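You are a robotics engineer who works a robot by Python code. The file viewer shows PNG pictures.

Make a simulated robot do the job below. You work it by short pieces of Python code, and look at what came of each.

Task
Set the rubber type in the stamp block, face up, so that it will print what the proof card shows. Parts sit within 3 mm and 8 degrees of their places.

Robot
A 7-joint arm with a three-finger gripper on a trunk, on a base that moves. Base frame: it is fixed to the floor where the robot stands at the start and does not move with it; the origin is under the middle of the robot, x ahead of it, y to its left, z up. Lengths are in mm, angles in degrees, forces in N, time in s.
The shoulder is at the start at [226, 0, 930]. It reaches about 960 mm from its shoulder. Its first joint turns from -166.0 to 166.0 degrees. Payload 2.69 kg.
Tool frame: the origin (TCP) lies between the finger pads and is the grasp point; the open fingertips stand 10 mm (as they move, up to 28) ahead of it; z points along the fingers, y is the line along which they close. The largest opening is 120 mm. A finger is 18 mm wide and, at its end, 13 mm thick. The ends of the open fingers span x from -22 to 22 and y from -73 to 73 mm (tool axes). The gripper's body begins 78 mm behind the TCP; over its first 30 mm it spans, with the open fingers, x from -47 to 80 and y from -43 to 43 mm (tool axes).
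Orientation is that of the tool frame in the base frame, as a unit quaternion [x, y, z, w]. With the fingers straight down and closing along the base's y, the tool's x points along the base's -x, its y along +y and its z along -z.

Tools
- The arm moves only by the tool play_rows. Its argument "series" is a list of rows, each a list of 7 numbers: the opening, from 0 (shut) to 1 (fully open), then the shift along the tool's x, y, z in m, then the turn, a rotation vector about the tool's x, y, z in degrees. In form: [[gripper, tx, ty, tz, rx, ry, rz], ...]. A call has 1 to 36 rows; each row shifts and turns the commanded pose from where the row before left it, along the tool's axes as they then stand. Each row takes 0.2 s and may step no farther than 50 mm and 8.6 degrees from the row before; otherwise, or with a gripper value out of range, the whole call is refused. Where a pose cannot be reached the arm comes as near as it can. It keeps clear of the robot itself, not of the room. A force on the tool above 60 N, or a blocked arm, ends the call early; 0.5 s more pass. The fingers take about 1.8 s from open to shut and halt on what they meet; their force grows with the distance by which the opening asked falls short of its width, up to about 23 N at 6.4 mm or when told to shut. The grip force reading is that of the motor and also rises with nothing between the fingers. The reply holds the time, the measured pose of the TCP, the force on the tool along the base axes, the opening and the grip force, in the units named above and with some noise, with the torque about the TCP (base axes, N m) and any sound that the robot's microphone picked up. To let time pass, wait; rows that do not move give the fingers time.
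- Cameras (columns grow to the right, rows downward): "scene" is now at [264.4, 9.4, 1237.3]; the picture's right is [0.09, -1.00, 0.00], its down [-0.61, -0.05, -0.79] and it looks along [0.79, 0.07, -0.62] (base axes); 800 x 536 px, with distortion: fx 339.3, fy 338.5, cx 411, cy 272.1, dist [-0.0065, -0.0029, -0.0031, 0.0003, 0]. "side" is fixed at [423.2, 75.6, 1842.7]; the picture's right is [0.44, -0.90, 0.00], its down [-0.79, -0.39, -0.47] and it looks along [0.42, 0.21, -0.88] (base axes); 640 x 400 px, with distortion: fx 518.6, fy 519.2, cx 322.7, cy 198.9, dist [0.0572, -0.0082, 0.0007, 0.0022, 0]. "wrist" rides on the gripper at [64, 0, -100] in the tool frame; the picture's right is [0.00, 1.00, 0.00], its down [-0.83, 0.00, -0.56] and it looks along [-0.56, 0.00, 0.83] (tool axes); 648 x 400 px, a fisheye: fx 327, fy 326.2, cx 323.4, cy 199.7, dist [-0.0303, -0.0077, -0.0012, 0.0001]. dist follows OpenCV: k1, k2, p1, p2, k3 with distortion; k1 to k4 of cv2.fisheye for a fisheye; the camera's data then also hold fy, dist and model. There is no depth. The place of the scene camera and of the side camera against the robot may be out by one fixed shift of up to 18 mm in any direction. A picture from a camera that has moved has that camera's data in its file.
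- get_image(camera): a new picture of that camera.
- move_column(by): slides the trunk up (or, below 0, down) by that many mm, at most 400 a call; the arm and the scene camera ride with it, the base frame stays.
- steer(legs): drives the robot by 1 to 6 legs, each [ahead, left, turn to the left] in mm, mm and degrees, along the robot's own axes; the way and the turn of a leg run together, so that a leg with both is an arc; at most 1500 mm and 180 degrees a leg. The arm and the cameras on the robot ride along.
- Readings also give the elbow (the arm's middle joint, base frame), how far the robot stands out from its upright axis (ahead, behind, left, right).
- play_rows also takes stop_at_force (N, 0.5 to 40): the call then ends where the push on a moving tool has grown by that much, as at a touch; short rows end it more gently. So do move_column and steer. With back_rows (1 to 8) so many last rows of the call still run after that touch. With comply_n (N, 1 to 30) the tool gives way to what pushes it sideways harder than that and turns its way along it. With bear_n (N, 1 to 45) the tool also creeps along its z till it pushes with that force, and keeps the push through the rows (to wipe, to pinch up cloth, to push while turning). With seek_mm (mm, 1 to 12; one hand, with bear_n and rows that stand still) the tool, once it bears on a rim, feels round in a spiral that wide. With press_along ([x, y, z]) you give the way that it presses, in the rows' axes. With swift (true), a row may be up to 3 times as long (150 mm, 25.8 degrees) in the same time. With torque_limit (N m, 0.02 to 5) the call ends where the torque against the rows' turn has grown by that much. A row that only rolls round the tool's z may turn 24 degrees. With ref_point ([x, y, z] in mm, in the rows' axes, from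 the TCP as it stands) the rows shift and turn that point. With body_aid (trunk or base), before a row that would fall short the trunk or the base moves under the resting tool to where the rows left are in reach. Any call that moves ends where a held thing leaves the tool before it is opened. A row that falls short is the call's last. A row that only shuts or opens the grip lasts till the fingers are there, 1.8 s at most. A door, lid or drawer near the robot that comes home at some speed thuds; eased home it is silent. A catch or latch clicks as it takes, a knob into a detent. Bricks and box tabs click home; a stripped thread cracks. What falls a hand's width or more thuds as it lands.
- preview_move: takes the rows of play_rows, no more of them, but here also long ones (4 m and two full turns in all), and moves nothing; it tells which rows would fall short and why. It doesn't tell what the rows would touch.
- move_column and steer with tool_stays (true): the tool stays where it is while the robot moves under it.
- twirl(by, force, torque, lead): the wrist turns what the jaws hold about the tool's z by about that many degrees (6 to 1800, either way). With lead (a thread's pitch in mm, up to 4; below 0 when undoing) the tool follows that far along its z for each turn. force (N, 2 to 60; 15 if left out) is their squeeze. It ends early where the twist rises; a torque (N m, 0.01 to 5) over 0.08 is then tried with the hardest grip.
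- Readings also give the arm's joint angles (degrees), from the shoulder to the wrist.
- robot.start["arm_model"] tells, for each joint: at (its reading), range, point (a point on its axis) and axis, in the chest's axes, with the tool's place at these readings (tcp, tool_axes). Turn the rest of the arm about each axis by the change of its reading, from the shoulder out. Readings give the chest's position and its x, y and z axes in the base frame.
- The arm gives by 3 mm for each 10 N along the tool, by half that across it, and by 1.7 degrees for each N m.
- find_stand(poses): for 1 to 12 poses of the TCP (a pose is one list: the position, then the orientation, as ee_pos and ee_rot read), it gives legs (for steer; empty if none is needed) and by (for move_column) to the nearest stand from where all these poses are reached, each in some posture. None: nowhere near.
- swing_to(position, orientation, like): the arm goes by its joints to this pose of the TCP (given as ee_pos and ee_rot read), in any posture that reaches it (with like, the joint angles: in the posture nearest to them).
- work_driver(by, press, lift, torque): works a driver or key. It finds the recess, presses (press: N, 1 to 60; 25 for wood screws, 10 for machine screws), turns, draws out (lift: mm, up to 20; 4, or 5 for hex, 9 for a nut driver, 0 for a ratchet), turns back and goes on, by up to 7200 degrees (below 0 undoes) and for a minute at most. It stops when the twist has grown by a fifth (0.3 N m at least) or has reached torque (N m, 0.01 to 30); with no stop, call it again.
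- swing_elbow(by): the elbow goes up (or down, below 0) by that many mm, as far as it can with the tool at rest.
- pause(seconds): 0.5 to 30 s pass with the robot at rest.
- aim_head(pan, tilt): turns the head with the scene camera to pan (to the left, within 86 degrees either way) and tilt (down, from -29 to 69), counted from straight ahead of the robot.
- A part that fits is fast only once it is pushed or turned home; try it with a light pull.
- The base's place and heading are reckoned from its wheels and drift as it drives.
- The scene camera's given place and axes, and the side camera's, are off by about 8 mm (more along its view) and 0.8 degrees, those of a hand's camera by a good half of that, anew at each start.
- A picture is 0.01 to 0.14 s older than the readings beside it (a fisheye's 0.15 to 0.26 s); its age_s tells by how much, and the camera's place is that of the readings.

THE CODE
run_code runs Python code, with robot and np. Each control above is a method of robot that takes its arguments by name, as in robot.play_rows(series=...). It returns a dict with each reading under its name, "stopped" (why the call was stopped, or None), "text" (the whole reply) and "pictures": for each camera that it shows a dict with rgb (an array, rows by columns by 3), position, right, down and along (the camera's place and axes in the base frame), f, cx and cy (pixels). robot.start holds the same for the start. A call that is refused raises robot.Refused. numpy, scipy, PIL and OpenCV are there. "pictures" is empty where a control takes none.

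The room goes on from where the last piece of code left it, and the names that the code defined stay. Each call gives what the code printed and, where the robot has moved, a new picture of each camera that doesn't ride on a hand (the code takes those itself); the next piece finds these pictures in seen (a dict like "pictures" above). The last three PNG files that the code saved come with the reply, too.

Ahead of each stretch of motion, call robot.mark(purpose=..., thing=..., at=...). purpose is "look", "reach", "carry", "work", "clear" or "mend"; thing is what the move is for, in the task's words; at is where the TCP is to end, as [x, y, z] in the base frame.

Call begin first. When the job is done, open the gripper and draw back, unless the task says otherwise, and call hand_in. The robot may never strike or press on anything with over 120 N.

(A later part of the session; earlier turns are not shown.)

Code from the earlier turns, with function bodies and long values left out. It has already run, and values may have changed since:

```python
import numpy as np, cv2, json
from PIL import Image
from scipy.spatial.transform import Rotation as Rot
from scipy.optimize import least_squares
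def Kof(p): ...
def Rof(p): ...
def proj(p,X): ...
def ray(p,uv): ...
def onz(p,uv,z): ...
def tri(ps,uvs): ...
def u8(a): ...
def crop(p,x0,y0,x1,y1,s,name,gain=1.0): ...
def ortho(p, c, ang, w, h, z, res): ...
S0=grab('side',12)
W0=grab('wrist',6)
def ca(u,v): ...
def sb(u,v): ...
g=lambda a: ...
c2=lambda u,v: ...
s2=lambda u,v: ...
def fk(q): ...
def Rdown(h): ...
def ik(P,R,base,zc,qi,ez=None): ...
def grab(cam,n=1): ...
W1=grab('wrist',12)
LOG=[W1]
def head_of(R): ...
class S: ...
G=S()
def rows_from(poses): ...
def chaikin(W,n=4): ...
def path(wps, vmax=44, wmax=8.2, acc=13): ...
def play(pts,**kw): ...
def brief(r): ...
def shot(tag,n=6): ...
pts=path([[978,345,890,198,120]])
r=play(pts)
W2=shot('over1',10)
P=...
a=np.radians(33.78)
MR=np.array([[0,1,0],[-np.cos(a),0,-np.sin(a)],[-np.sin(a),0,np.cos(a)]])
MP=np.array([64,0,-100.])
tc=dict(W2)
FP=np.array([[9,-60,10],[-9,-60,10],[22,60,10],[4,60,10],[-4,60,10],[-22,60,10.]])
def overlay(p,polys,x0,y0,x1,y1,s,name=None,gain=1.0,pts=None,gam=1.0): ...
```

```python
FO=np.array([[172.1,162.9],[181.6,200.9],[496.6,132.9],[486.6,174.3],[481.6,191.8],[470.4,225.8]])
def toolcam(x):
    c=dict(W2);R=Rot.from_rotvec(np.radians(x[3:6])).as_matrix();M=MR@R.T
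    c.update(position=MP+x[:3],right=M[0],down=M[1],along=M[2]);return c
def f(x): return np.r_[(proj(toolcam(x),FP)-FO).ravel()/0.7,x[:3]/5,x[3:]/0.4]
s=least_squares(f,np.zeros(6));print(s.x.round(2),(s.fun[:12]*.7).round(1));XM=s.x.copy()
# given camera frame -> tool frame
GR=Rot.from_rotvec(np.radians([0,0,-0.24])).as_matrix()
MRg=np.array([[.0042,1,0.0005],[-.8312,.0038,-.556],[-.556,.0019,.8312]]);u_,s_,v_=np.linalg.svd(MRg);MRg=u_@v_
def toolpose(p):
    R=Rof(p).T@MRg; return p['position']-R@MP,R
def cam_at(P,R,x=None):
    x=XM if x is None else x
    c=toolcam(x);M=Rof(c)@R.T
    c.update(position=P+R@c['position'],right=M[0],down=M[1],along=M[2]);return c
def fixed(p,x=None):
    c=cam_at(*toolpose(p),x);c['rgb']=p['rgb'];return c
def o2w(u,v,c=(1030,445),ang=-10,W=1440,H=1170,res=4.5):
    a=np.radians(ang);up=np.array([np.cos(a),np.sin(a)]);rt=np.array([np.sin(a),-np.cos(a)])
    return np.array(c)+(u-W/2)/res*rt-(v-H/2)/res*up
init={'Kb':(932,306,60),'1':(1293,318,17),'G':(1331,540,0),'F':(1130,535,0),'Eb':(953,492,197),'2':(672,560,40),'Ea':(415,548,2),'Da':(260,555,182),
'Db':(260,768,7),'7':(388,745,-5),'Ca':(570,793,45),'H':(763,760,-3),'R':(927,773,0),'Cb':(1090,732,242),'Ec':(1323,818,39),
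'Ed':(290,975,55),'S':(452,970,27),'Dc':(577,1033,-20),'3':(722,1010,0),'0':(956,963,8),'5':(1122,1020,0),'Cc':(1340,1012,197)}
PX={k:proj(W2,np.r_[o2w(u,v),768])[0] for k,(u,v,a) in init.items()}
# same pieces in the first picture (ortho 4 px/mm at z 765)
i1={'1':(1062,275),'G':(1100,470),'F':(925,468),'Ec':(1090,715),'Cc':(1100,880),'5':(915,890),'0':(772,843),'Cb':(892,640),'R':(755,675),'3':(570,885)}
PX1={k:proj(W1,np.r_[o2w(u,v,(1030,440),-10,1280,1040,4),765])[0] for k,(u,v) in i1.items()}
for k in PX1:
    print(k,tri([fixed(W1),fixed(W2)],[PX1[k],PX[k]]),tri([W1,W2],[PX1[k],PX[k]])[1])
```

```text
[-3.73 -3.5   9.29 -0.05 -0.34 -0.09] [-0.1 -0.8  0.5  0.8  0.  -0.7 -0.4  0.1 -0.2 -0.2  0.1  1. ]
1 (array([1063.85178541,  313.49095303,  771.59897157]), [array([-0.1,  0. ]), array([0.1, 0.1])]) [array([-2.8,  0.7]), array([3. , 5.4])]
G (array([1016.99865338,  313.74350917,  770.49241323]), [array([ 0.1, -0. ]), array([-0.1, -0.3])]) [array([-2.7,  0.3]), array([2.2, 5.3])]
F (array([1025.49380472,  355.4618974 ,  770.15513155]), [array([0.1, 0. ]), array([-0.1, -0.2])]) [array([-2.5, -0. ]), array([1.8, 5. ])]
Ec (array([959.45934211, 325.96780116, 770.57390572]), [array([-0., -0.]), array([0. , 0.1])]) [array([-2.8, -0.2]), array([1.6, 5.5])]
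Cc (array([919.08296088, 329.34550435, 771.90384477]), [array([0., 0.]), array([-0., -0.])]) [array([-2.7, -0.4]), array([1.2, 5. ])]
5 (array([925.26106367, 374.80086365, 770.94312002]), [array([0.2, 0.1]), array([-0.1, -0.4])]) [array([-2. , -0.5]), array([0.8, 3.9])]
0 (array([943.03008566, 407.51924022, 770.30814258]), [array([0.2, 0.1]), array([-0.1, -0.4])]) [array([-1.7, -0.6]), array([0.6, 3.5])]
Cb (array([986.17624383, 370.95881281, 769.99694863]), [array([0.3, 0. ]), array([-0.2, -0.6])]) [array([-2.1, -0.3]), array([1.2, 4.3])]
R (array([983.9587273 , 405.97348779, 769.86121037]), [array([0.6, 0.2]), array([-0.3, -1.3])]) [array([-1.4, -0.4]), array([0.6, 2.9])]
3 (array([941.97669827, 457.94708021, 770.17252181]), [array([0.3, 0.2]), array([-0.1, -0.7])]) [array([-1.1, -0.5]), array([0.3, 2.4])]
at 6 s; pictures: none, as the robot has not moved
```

```python
from scipy.ndimage import map_coordinates, gaussian_filter1d
def samp(img,uv): return map_coordinates(img,[uv[...,1],uv[...,0]],order=3,mode='nearest',prefilter=True)
def rect_pts(x,y,a,w,l,z,n=9,m=0.12):
    # a: heading of the piece's up direction. returns points, outward normals, side index (0 top,1 right,2 bottom,3 left)
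    a=np.radians(a);up=np.array([np.cos(a),np.sin(a),0]);rt=np.array([np.sin(a),-np.cos(a),0]);c=np.array([x,y,z]);t=np.linspace(-.5+m,.5-m,n)[:,None]
    P=np.r_[c+up*l/2+t*w*rt,c+rt*w/2+t*l*up,c-up*l/2+t*w*rt,c-rt*w/2+t*l*up]
    N=np.repeat([up,rt,-up,-rt],n,0);return P,N,np.repeat(np.arange(4),n)
def rect_poly(x,y,a,w,l,z):
    a=np.radians(a);up=np.array([np.cos(a),np.sin(a),0]);rt=np.array([np.sin(a),-np.cos(a),0]);c=np.array([x,y,z])
    return np.array([c+up*l/2*i+rt*w/2*j for i,j in [(1,1),(-1,1),(-1,-1),(1,-1),(1,1)]])
def edges(cam,img,P,N,rng=3.0,sign=-1):
    # strongest edge along the picture normal; sign=-1: falls outward
    uv=proj(cam,P);T=np.cross(N,[0,0,1.]);t=proj(cam,P+.3*T)-uv;n=np.c_[t[:,1],-t[:,0]];n/=np.linalg.norm(n,axis=1)[:,None]
    n*=np.sign(np.sum(n*(proj(cam,P+.3*N)-uv),1))[:,None]
    s=np.arange(-rng-1,rng+1.01,.1);pr=samp(img,uv[:,None,:]+s[None,:,None]*n[:,None,:])
    gr=sign*gaussian_filter1d(pr,4,axis=1,order=1)*10
    i=np.argmax(gr[:,10:-10],1)+10;k=np.arange(len(i));st=gr[k,i]
    ok=(i>10)&(i<len(s)-11)&(uv[:,0]>3)&(uv[:,0]<644)&(uv[:,1]>3)&(uv[:,1]<396)
    den=gr[k,i-1]-2*st+gr[k,i+1];d=s[i]+.1*np.where(den<0,.5*(gr[k,i-1]-gr[k,i+1])/np.minimum(den,-1e-9),0).clip(-1,1)
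    inner=pr[k,np.clip(i-12,0,len(s)-1)]
    return uv+d[:,None]*n,n,st*ok,inner
def fit_piece(cam,x0,z,w=None,l=None,rngs=(4,2.5,1.5),sides=(0,1,2,3),thr=20):
    img=cam['rgb'][...,0];free=w is None;x=np.r_[x0,17,21.] if free else np.array(x0,float)
    par=lambda x:(*x[:3],*(x[3:] if free else (w,l)),z)
    for rg in rngs:
        P,N,sd=rect_pts(*par(x));e,n,stn,inner=edges(cam,img,P,N,rg)
        ok=(stn>thr)&(inner>0.75*np.percentile(inner,75))&np.isin(sd,sides);xp=x.copy()
        f=lambda x:np.r_[np.sum((proj(cam,rect_pts(*par(x))[0])-e)*n,1)[ok],0.01*(x-xp)]
        s=least_squares(f,x,loss='soft_l1',f_scale=.25);x=s.x
    return x,np.sqrt(np.mean(s.fun[:ok.sum()]**2)),[int((ok&(sd==i)).sum()) for i in range(4)]
c=fixed(W2);PC={};pol=[]
for k,(u,v,a) in init.items():
    X=onz(c,PX[k],770.5)[0]
    x,e,n=fit_piece(c,[X[0],X[1],a-10],770.5);PC[k]=x[:3].copy()
    print(k,x.round(1),round(e,2),n);pol.append((proj(c,rect_poly(*x,770.5)),(0,255,0)))
_=overlay(c,pol,150,0,450,310,4.5,'a.png')
```

```text
Kb [1080.4  389.3   50.3   16.2   20.1] 0.11 [9, 9, 9, 9]
1 [1065.2  313.7    5.6   16.1   19.9] 0.12 [9, 9, 9, 9]
G [1017.1  314.   -11.1   16.1   20.2] 0.11 [9, 9, 9, 9]
F [1025.4  355.5  -11.    16.1   20.2] 0.11 [9, 9, 9, 9]
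Eb [1040.7  390.5  187.3   16.2   19.9] 0.19 [9, 9, 9, 9]
2 [1036.9  451.8   29.6   16.2   20.3] 0.16 [9, 9, 9, 9]
Ea [1049.   504.    -7.9   15.9   20.3] 0.12 [9, 9, 9, 1]
Da [1053.   535.4  173.7   12.5   20.1] 0.17 [8, 5, 6, 9]
Db [1009.   543.4   -1.1   12.4   20.3] 0.26 [7, 9, 9, 5]
7 [1008.7  517.8  -19.6   16.3   20.4] 0.13 [9, 9, 9, 7]
Ca [992.2 482.5  34.9  16.5  20.4] 0.13 [9, 9, 9, 5]
H [992.  440.5 -17.   16.4  20.2] 0.11 [9, 9, 9, 1]
R [983.5 406.9 -11.3  16.3  20.2] 0.12 [9, 9, 9, 9]
Cb [985.7 370.7 233.6  16.2  20.1] 0.1 [9, 8, 9, 9]
Ec [959.  326.5  26.7  16.   20. ] 0.17 [9, 9, 9, 9]
Ed [963.7 546.9  46.   16.6  15.5] 0.28 [6, 9, 9, 4]
S [959.7 513.2   8.7  16.8  20.3] 0.2 [9, 9, 9, 6]
Dc [942.8 488.4 -32.6  16.5  20.7] 0.16 [9, 9, 9, 4]
3 [941.3 458.4 -10.8  16.3  20.3] 0.14 [9, 9, 9, 9]
0 [942.5 407.2  -2.2  16.1  20.2] 0.21 [9, 9, 9, 9]
5 [924.7 375.5 -10.8  16.2  20.1] 0.09 [9, 9, 9, 9]
Cc [918.  330.1 187.   16.   20.1] 0.16 [9, 9, 9, 9]
at 6 s; pictures: a.png
```

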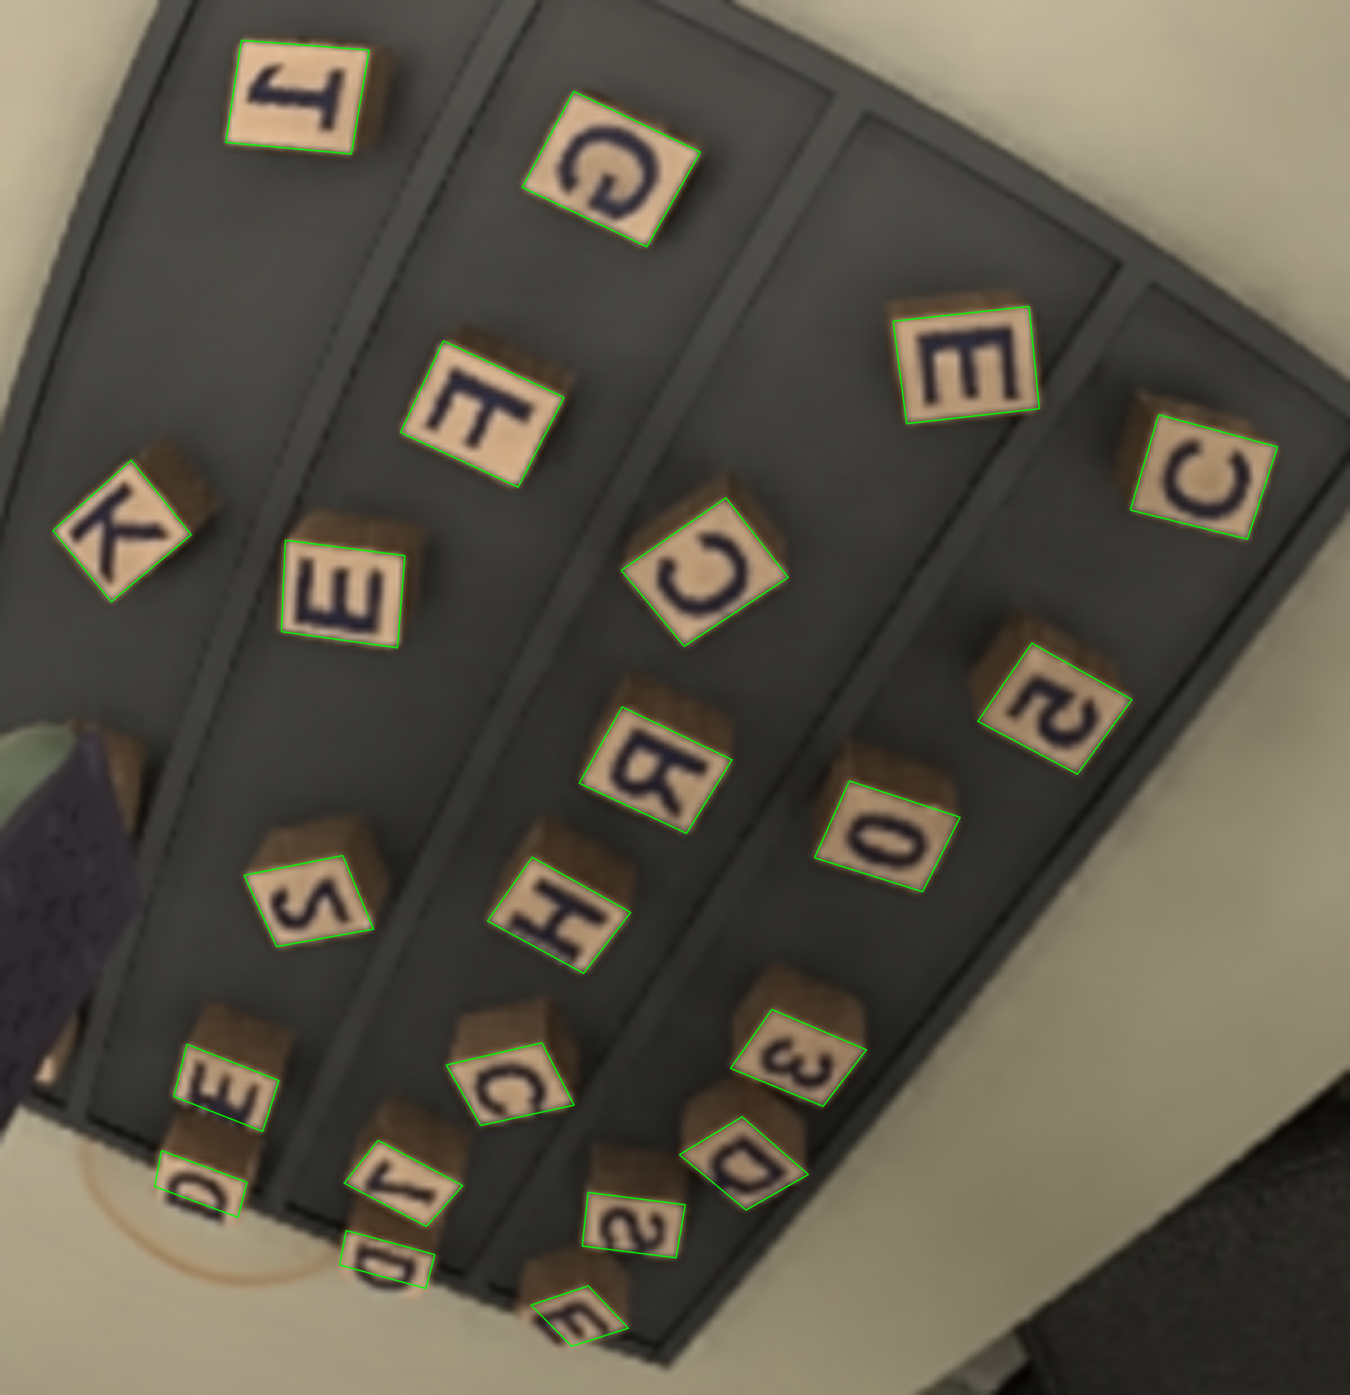

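```python
# slots: (row, column offset in pitches, + = to the robot's right); text reads right to left
ROWS=["CHECKED","DESK 017","24 DEC"]
SL=[]
for ri,t in enumerate(ROWS):
    for j,ch in enumerate(t):
        if ch!=' ': SL.append((ri,(len(t)-1)/2-j,ch))
def slot_c(B,i):
    # B: x,y,z,heading,pitch,rowpitch,w,l
    a=np.radians(B[3]);up=np.array([np.cos(a),np.sin(a)]);rt=np.array([np.sin(a),-np.cos(a)])
    return np.array(B[:2])+SL[i][1]*B[4]*rt+(1-SL[i][0])*B[5]*up
def block_pts(B,idx,n=5):
    o=[rect_pts(*slot_c(B,i),B[3],B[6],B[7],B[2],n,.15) for i in idx]
    return np.concatenate([a[0] for a in o]),np.concatenate([a[1] for a in o]),np.concatenate([a[2] for a in o])
def block_polys(c,B,idx=range(19),dz=0,col=(0,255,0)): return [(proj(c,rect_poly(*slot_c(B,i),B[3],B[6],B[7],B[2]+dz)),col) for i in idx]
c1=fixed(W1)
q=lambda u,v:onz(c1,proj(W1,np.r_[o2w(u,v,(835,65),-21,1300,900,5),764]),765)[0]
a_,b_,t_,l_=q(368,540),q(1160,570),q(772,350),q(700,757)
print(a_,b_,np.linalg.norm(a_-b_)/7)
B=np.array([*((a_+b_)/2)[:2],765,-23.1,np.linalg.norm(a_-b_)/7,40,17.6,21.4])
for rg in (4,2.5,1.5):
    P,N,sd=block_pts(B,range(19));e,n,stn,inner=edges(c1,c1['rgb'][...,2],P,N,rg,+1);ok=stn>20
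    fr=[0,1,3,4,5,6,7]
    def f(x):
        b=B.copy();b[fr]=x;return np.sum((proj(c1,block_pts(b,range(19))[0])-e)*n,1)[ok]
    s=least_squares(f,B[fr],loss='soft_l1',f_scale=.25);B[fr]=s.x
print(B.round(2),np.sqrt(np.mean(s.fun**2)))
_=overlay(c1,block_polys(c1,B),150,0,390,190,6,'a.png')
pol=[]
for k in ('R','H','5','0','3','2','Eb'):
    for dz,col in ((0,(0,255,0)),(-16,(255,255,0)),(-20,(255,0,0))): pol.append((proj(c,rect_poly(*PC[k],16,20,771+dz)),col))
_=overlay(c,pol,200,105,410,255,7,'b.png',gam=.6)
crop(W0,430,275,560,355,10,'c.png')
```

```text
[841.21904659 122.12056513 765.        ] [780.24796558 -18.72806509 765.        ] 21.925574181064174
[810.78  51.76 765.   -23.47  21.92  39.69  18.12  22.01] 0.12895967833906827
at 6 s; pictures: a.png, b.png, c.png
```

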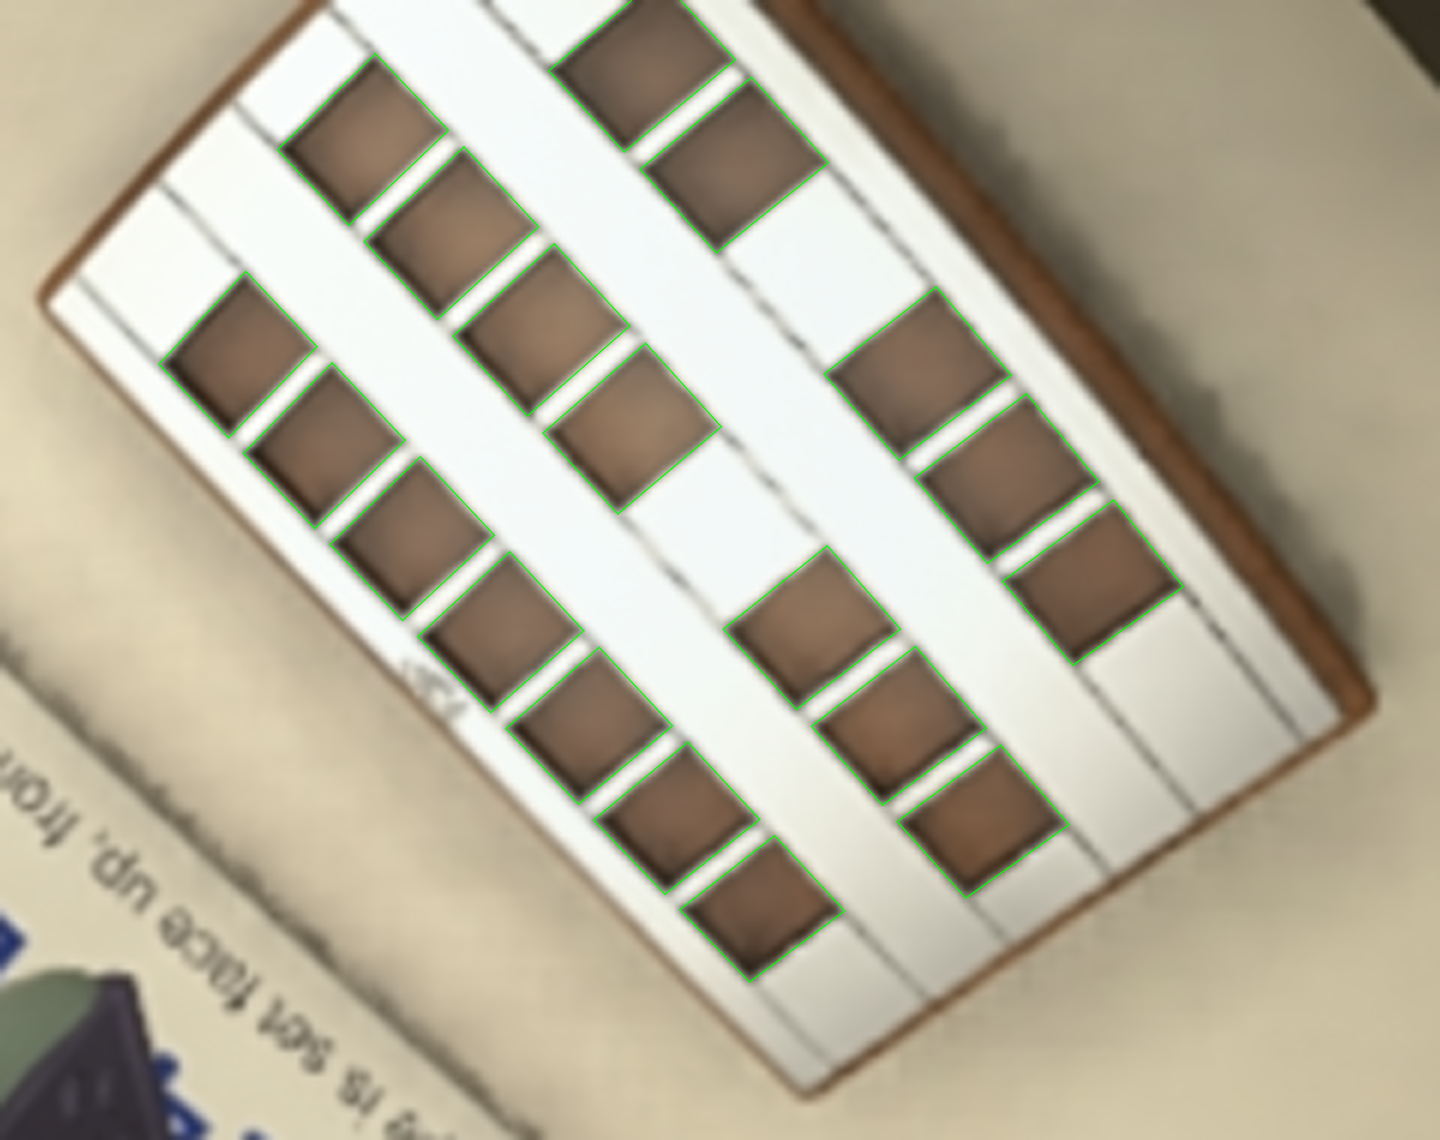

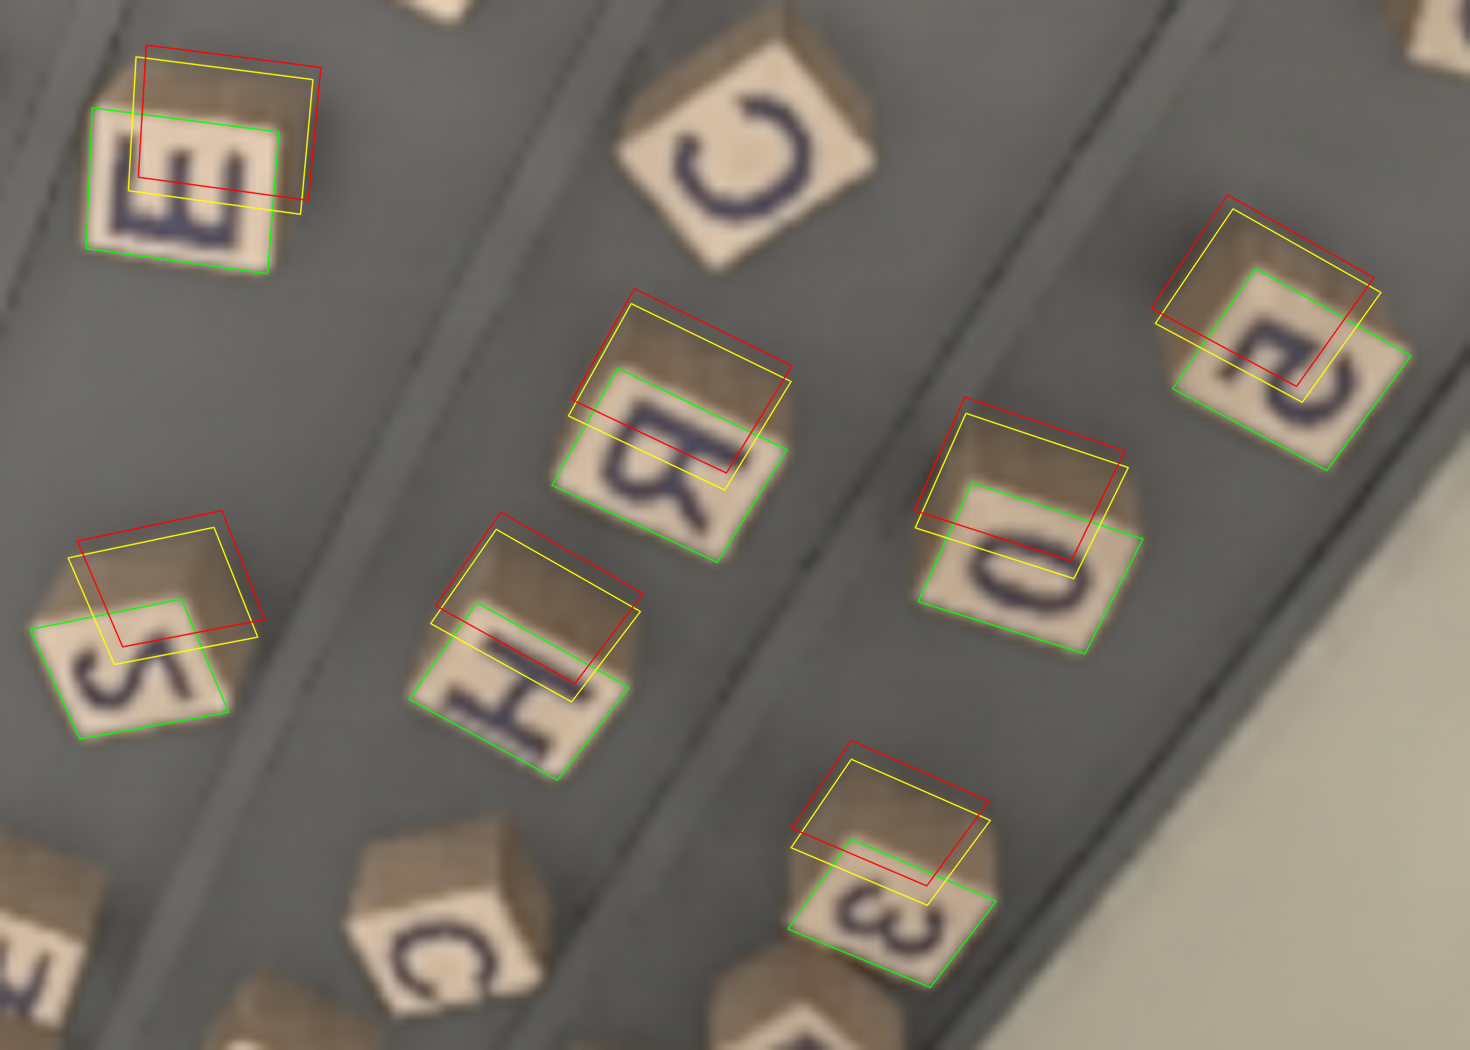

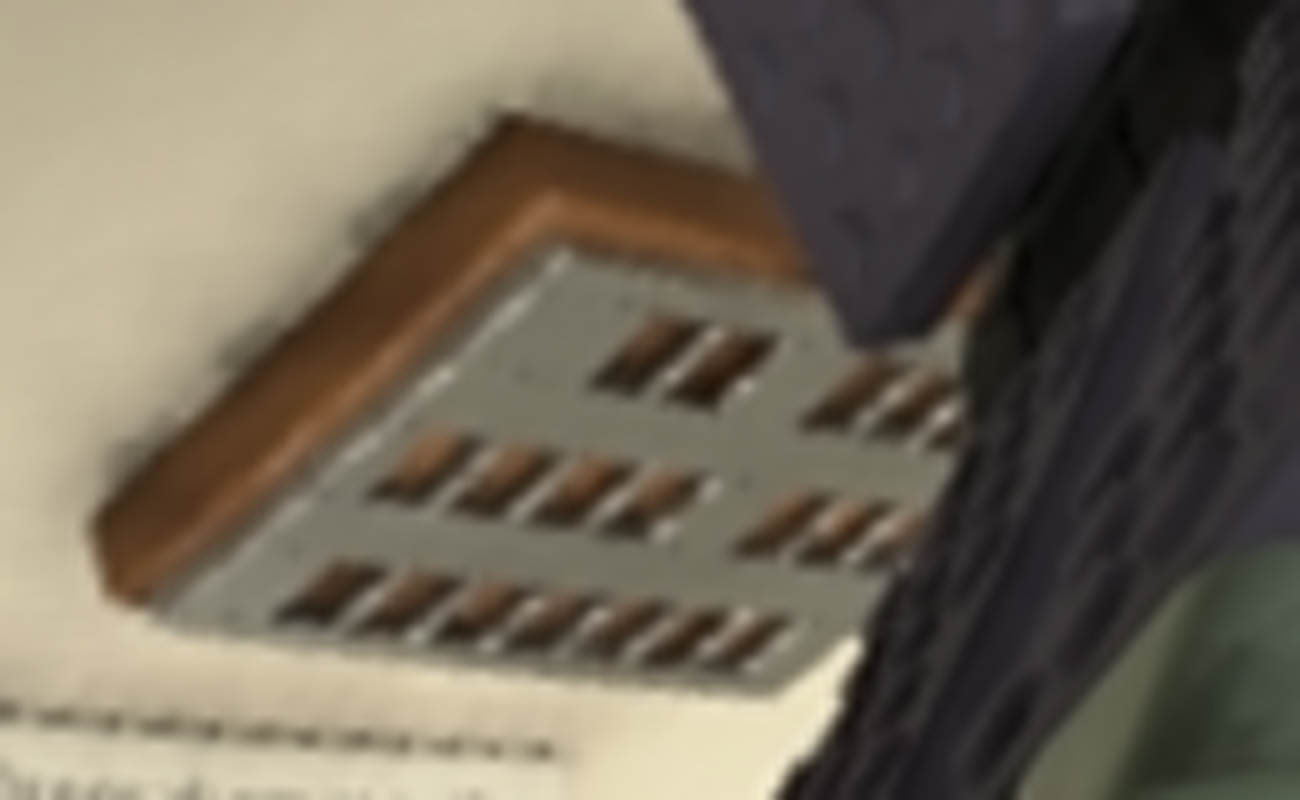

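```python
so={'Ka':(258,100),'4':(347,117),'Kb':(431,122),'1':(539,145),'Da':(218,165),'Ea':(265,171),'2':(340,187),'Eb':(429,182),'F':(479,202),'G':(540,214),
'Db':(207,230),'7':(246,229),'Ca':(297,252),'H':(358,252),'R':(406,264),'Cb':(459,261),'Ec':(521,298),'Ed':(203,292),'S':(255,300),'Dc':(291,324),'3':(334,325),'0':(407,322),'5':(452,350),'Cc':(518,356)}
SP={k:proj(S0,np.r_[o2w(u,v,(850,230),0,1400,980,1.4),740])[0] for k,(u,v) in so.items()}
good=['Kb','1','G','F','Eb','2','Ea','7','Ca','H','R','Cb','Ec','S','Dc','3','0','5','Cc']
def sidecam(x):
    c=dict(S0);M=Rof(S0)@Rot.from_rotvec(np.radians(x[3:6])).as_matrix().T;c.update(position=S0['position']+x[:3],right=M[0],down=M[1],along=M[2]);return c
def slots_side(cs,B):
    P,N,sd=block_pts(B,range(19),3);return P,N
# slot centres in the side picture
sl_o={0:(1028,496),6:(858,426),7:(1021,553),13:(822,469),14:(971,593),18:(829,532)}
SS={i:proj(S0,np.r_[o2w(u,v,(850,230),0,1400,980,1.4),740])[0] for i,(u,v) in sl_o.items()}
BW={i:proj(c1,np.r_[slot_c(B,i),B[2]])[0] for i in SS}
def f(x):
    cs=sidecam(x);r=[(proj(cs,np.r_[PC[k][:2],771])[0]-SP[k])/.4 for k in good]
    r+=[(proj(cs,onz(c1,BW[i],x[6]))[0]-SS[i])/.4 for i in SS]
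    return np.r_[np.concatenate(r),x[:3]/15,x[3:6]/.8]
s=least_squares(f,np.r_[np.zeros(6),765]);print(s.x.round(2),np.sqrt(np.mean(s.fun**2)),np.sqrt(np.diag(np.linalg.inv(s.jac.T@s.jac))).round(1))
SC=sidecam(s.x)
for k,a in (('Ka',180),('4',80),('Da',173.7),('Db',-1),('Ed',46)):
    X=onz(SC,SP[k],771)[0];print(k,X.round(1),PC.get(k));PC[k]=np.r_[X[:2],a]
Image.fromarray(u8(ortho(SC,[1010,430],-10,300,240,771,4.5)*1.3)).save('a.png')
```

```text
[-6.9400e+00 -1.2760e+01  1.7500e+00 -1.5000e-01  3.6000e-01 -6.0000e-01
  7.7363e+02] 0.5679754479721402 [5.9 7.4 5.3 0.4 0.3 0.1 2.4]
Ka [1097.5  508.2  771. ] None
4 [1085.2  446.8  771. ] None
Da [1052.9  536.4  771. ] [1053.0459754   535.35289594  173.73488846]
Db [1008.1  544.6  771. ] [1008.95956228  543.44492672   -1.06485813]
Ed [965.4 547.9 771. ] [963.66004252 546.89440302  45.98014348]
at 6 s; pictures: a.png
```

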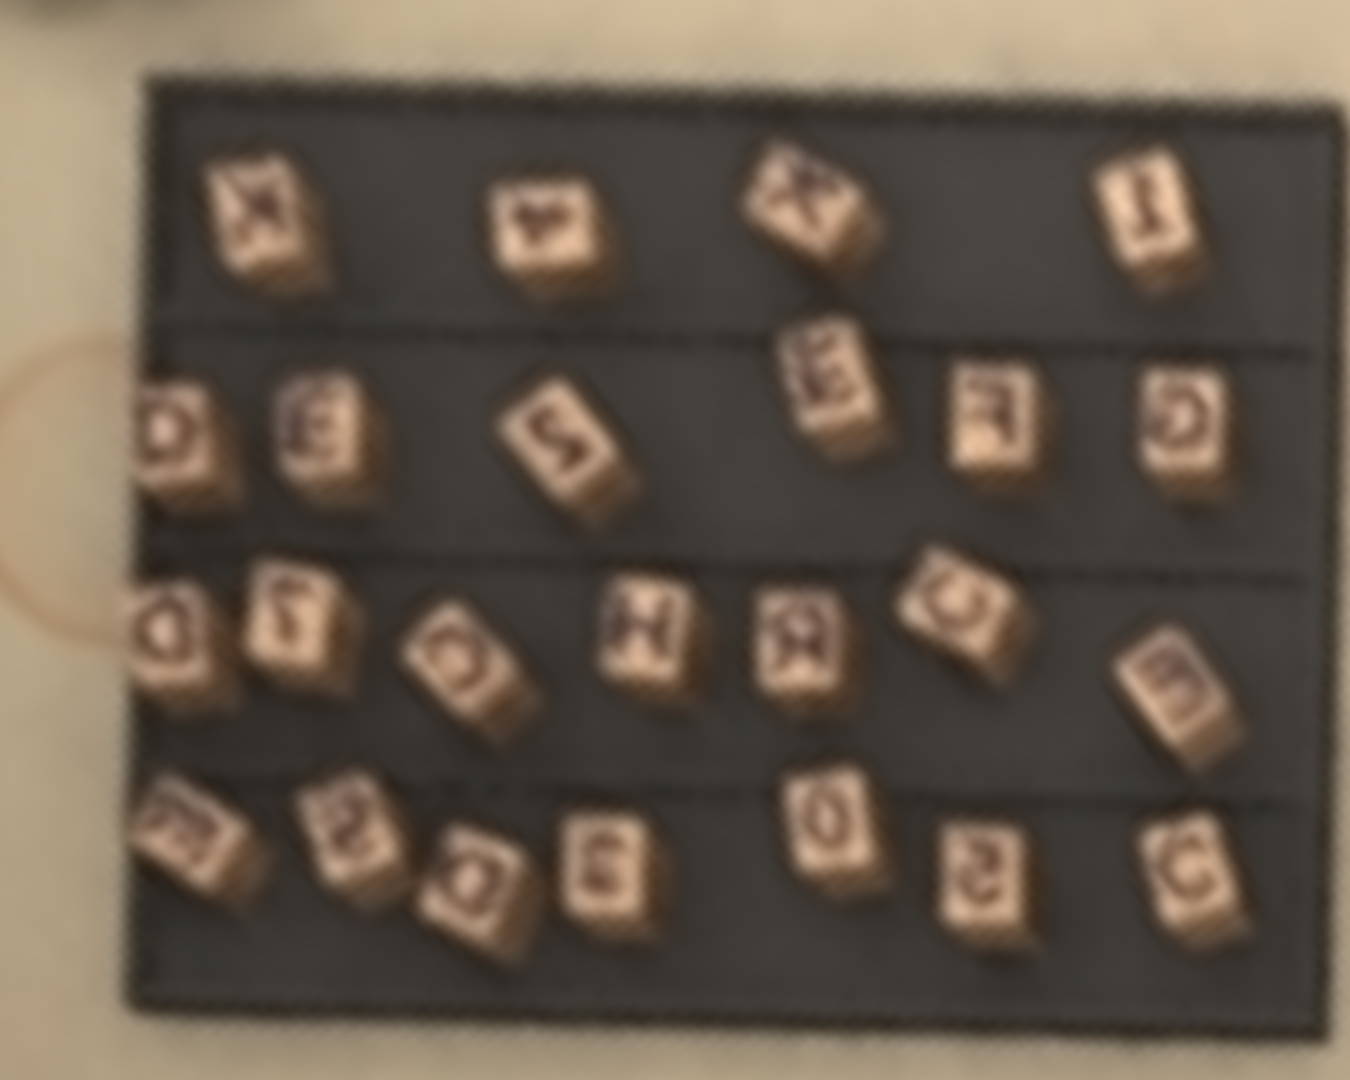

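```python
PC['Ka'][2]=187;PC['4'][2]=85
ZT=771.0
def box(cx,cy,h,x0,x1,y0,y1):
    R=Rdown(h)[:2,:2];return np.array([[x0,y0],[x1,y0],[x1,y1],[x0,y1]])@R.T+[cx,cy]
def pdist(A,Bq):
    def sd(p,a,b):
        t=np.clip((p-a)@(b-a)/((b-a)@(b-a)),0,1);return np.linalg.norm(p-a-t*(b-a))
    sep=-1e9
    for Pq,Q in((A,Bq),(Bq,A)):
        for i in range(4):
            e=Pq[(i+1)%4]-Pq[i];n=np.array([e[1],-e[0]])/np.linalg.norm(e)
            sep=max(sep,(Q@n).min()-(Pq@n).max(),(Pq@n).min()-(Q@n).max())
    if sep<0:return sep
    return min(sd(p,Q[i],Q[(i+1)%4]) for Pq,Q in((A,Bq),(Bq,A)) for p in Pq for i in range(4))
def clear(k,h,left,o=28):
    x,y,a=PC[k];F=[box(x,y,h,-9,9,-o/2-13,-10),box(x,y,h,4,22,10,o/2+13),box(x,y,h,-22,-4,10,o/2+13)]
    d=[(min(pdist(f,box(*PC[j],-8,8,-10,10)) for f in F),j) for j in left if j!=k and np.linalg.norm(PC[j][:2]-PC[k][:2])<70]
    return [(round(a,1),j) for a,j in sorted(d)[:3] if a<6]
LEFT=set(PC)
BASE=(302.9,150.6,28.55)
for k in PC:
    if k in 'FGR35':continue
    a=PC[k][2];out=[]
    for h in ((a+180),a):
        h=(h-60)%360+60
        q,e,el=ik(np.r_[PC[k][:2],790],Rdown(180),BASE,931,np.array(r['joint angles']))
        out.append((round(h),'j7 %d'%(q[6]+180-h),clear(k,h,LEFT)))
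    print(k,round(a),out)
for i in (0,6,7,13,14,18):
    q,e,el=ik(np.r_[slot_c(B,i),810],Rdown(156.5),BASE,931,np.array(r['joint angles']));print(i,q.round())
```

```text
Kb 50 [(230, 'j7 15', [(np.float64(-3.4), 'Eb')]), (410, 'j7 -164', [])]
1 6 [(186, 'j7 49', []), (366, 'j7 -130', [])]
Eb 187 [(367, 'j7 -125', [(np.float64(-0.5), 'Kb')]), (187, 'j7 54', [(np.float64(-0.5), 'Kb'), (np.float64(0.1), 'F')])]
2 30 [(210, 'j7 39', [(np.float64(4.9), 'H')]), (390, 'j7 -140', [(np.float64(5.2), 'H'), (np.float64(5.8), '4')])]
Ea -8 [(172, 'j7 85', [(np.float64(2.3), 'Da'), (np.float64(3.4), '7')]), (352, 'j7 -94', [(np.float64(2.9), 'Da'), (np.float64(4.3), '7')])]
Da 174 [(354, 'j7 -90', [(np.float64(2.9), 'Ea')]), (174, 'j7 89', [(np.float64(2.3), 'Ea'), (np.float64(3.3), '7')])]
Db -1 [(179, 'j7 81', [(np.float64(2.0), '7'), (np.float64(3.1), 'Ed')]), (359, 'j7 -98', [(np.float64(-0.6), '7'), (np.float64(3.1), 'Ed')])]
7 -20 [(160, 'j7 96', [(np.float64(-7.7), 'Db'), (np.float64(4.1), 'Ea'), (np.float64(5.2), 'S')]), (340, 'j7 -83', [(np.float64(0.5), 'Da'), (np.float64(4.1), 'Ea'), (np.float64(5.3), 'Db')])]
Ca 35 [(215, 'j7 35', [(np.float64(-0.5), 'H'), (np.float64(3.6), '7'), (np.float64(4.1), 'Dc')]), (395, 'j7 -144', [(np.float64(-3.9), '7')])]
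H -17 [(163, 'j7 80', [(np.float64(5.4), 'Ca'), (np.float64(5.7), 'R')]), (343, 'j7 -99', [(np.float64(0.1), '2'), (np.float64(3.6), 'R')])]
Cb 234 [(414, 'j7 -179', [(np.float64(-6.7), 'R')]), (234, 'j7 0', [(np.float64(1.8), 'R')])]
Ec 27 [(207, 'j7 18', [(np.float64(-2.5), 'Cc')]), (387, 'j7 -161', [(np.float64(2.2), 'Cc')])]
Ed 46 [(226, 'j7 32', [(np.float64(-8.4), 'S')]), (406, 'j7 -147', [(np.float64(-1.7), 'Db'), (np.float64(1.9), 'S')])]
S 9 [(189, 'j7 64', [(np.float64(-12.3), 'Dc')]), (369, 'j7 -115', [(np.float64(0.4), 'Dc'), (np.float64(0.6), 'Ed'), (np.float64(4.2), 'Ca')])]
Dc -33 [(147, 'j7 100', [(np.float64(3.4), 'S'), (np.float64(5.8), '3')]), (327, 'j7 -79', [(np.float64(-7.2), '3'), (np.float64(4.1), 'S')])]
0 -2 [(178, 'j7 58', [(np.float64(0.9), '5'), (np.float64(2.8), 'R')]), (358, 'j7 -121', [(np.float64(2.8), 'R')])]
Cc 187 [(367, 'j7 -144', [(np.float64(1.2), 'Ec')]), (187, 'j7 35', [(np.float64(1.2), 'Ec')])]
Ka 187 [(367, 'j7 -102', []), (187, 'j7 77', [])]
4 85 [(265, 'j7 -11', []), (85, 'j7 168', [])]
0 [ 10. 107.  83. 116.  72.  89.  16.]
6 [-11. 107.  81. 120.  71.  89.  32.]
7 [  9. 107.  80. 122.  71.  89.   9.]
13 [-16. 106.  78. 127.  70.  89.  30.]
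14 [  4. 106.  77. 130.  69.  89.   6.]
18 [-17. 106.  75. 134.  68.  89.  23.]
at 6 s; pictures: none, as the robot has not moved
```

```python
def path(wps,vmax=44,wmax=8.2,acc=13,nmin=1):
    W=np.array([[*G.P,G.h,G.g*120]]+[list(w) for w in wps],float)
    D=chaikin(W) if len(W)>2 else W
    seg=np.maximum(np.linalg.norm(np.diff(D[:,:3],axis=0),axis=1),np.abs(np.diff(D[:,3]))*vmax/wmax)+1e-6
    s=np.r_[0,np.cumsum(seg)];L=s[-1];n=nmin
    while True:
        k=np.arange(n)+.5;v=np.minimum(vmax,acc*np.minimum(k,n-k)+1)
        if v.sum()>=L:break
        n+=1
    ss=np.cumsum(v)/v.sum()*L
    return np.array([[np.interp(x,s,D[:,j]) for j in range(5)] for x in ss])
def show_tool(p):
    P,R=toolpose(p);print('tool by camera',P.round(2),'h %.2f'%head_of(R),'tilt',np.degrees(R[:2,2]).round(2),'| cmd',G.P.round(2),round(G.h,2))
show_tool(W1);show_tool(W2)
x,y,a=PC['1']
robot.mark(purpose="reach",thing="rubber type 1",at=[float(x),float(y),791])
pts=path([[x,y,850,a+180,30],[x,y,811,a+180,30]],nmin=9)
r=play(pts);brief(r)
W3=shot('pre_1',8);show_tool(W3)
crop(W3,0,0,648,400,2.4,'w.png')
c=fixed(W3);xx,e,n=fit_piece(c,PC['1'],ZT,rngs=(7,4,2,1.5));print(xx,e,n)
_=overlay(c,[(proj(c,rect_poly(*xx,ZT)),(0,255,0))],250,60,450,260,6,'a.png',gam=.8)
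```

```text
tool by camera [775.81 101.2  975.  ] h 118.48 tilt [-0.02  0.04] | cmd [978. 345. 890.] 198.0
tool by camera [978.36 344.87 892.33] h 197.99 tilt [-0.04 -0.17] | cmd [978. 345. 890.] 198.0
t 8.1 pos [1065.1, 313.6, 810.9] h 185.27 tilt [-0.07 -0.25] F [-0.7, 0.0, 0.0] T [0.07, -0.03, -0.01] w 30.1 gf 0.0 q [-20.6, 100.9, 84.5, 85.3, 79.4, 96.2, 47.4] elb [760.7, 501.1, 1001.9] trunk [-507.0, 106.0]  
tool by camera [1063.59  313.13  811.27] h 185.37 tilt [-0.19 -0.22] | cmd [1065.24  313.74  811.  ] 185.55
[1063.86021341  311.71790891    5.45438211   15.3300409    19.38612186] 0.06556113369390892 [9, 7, 3, 1]
at 8 s; pictures: scene, side, w.png, a.png
```

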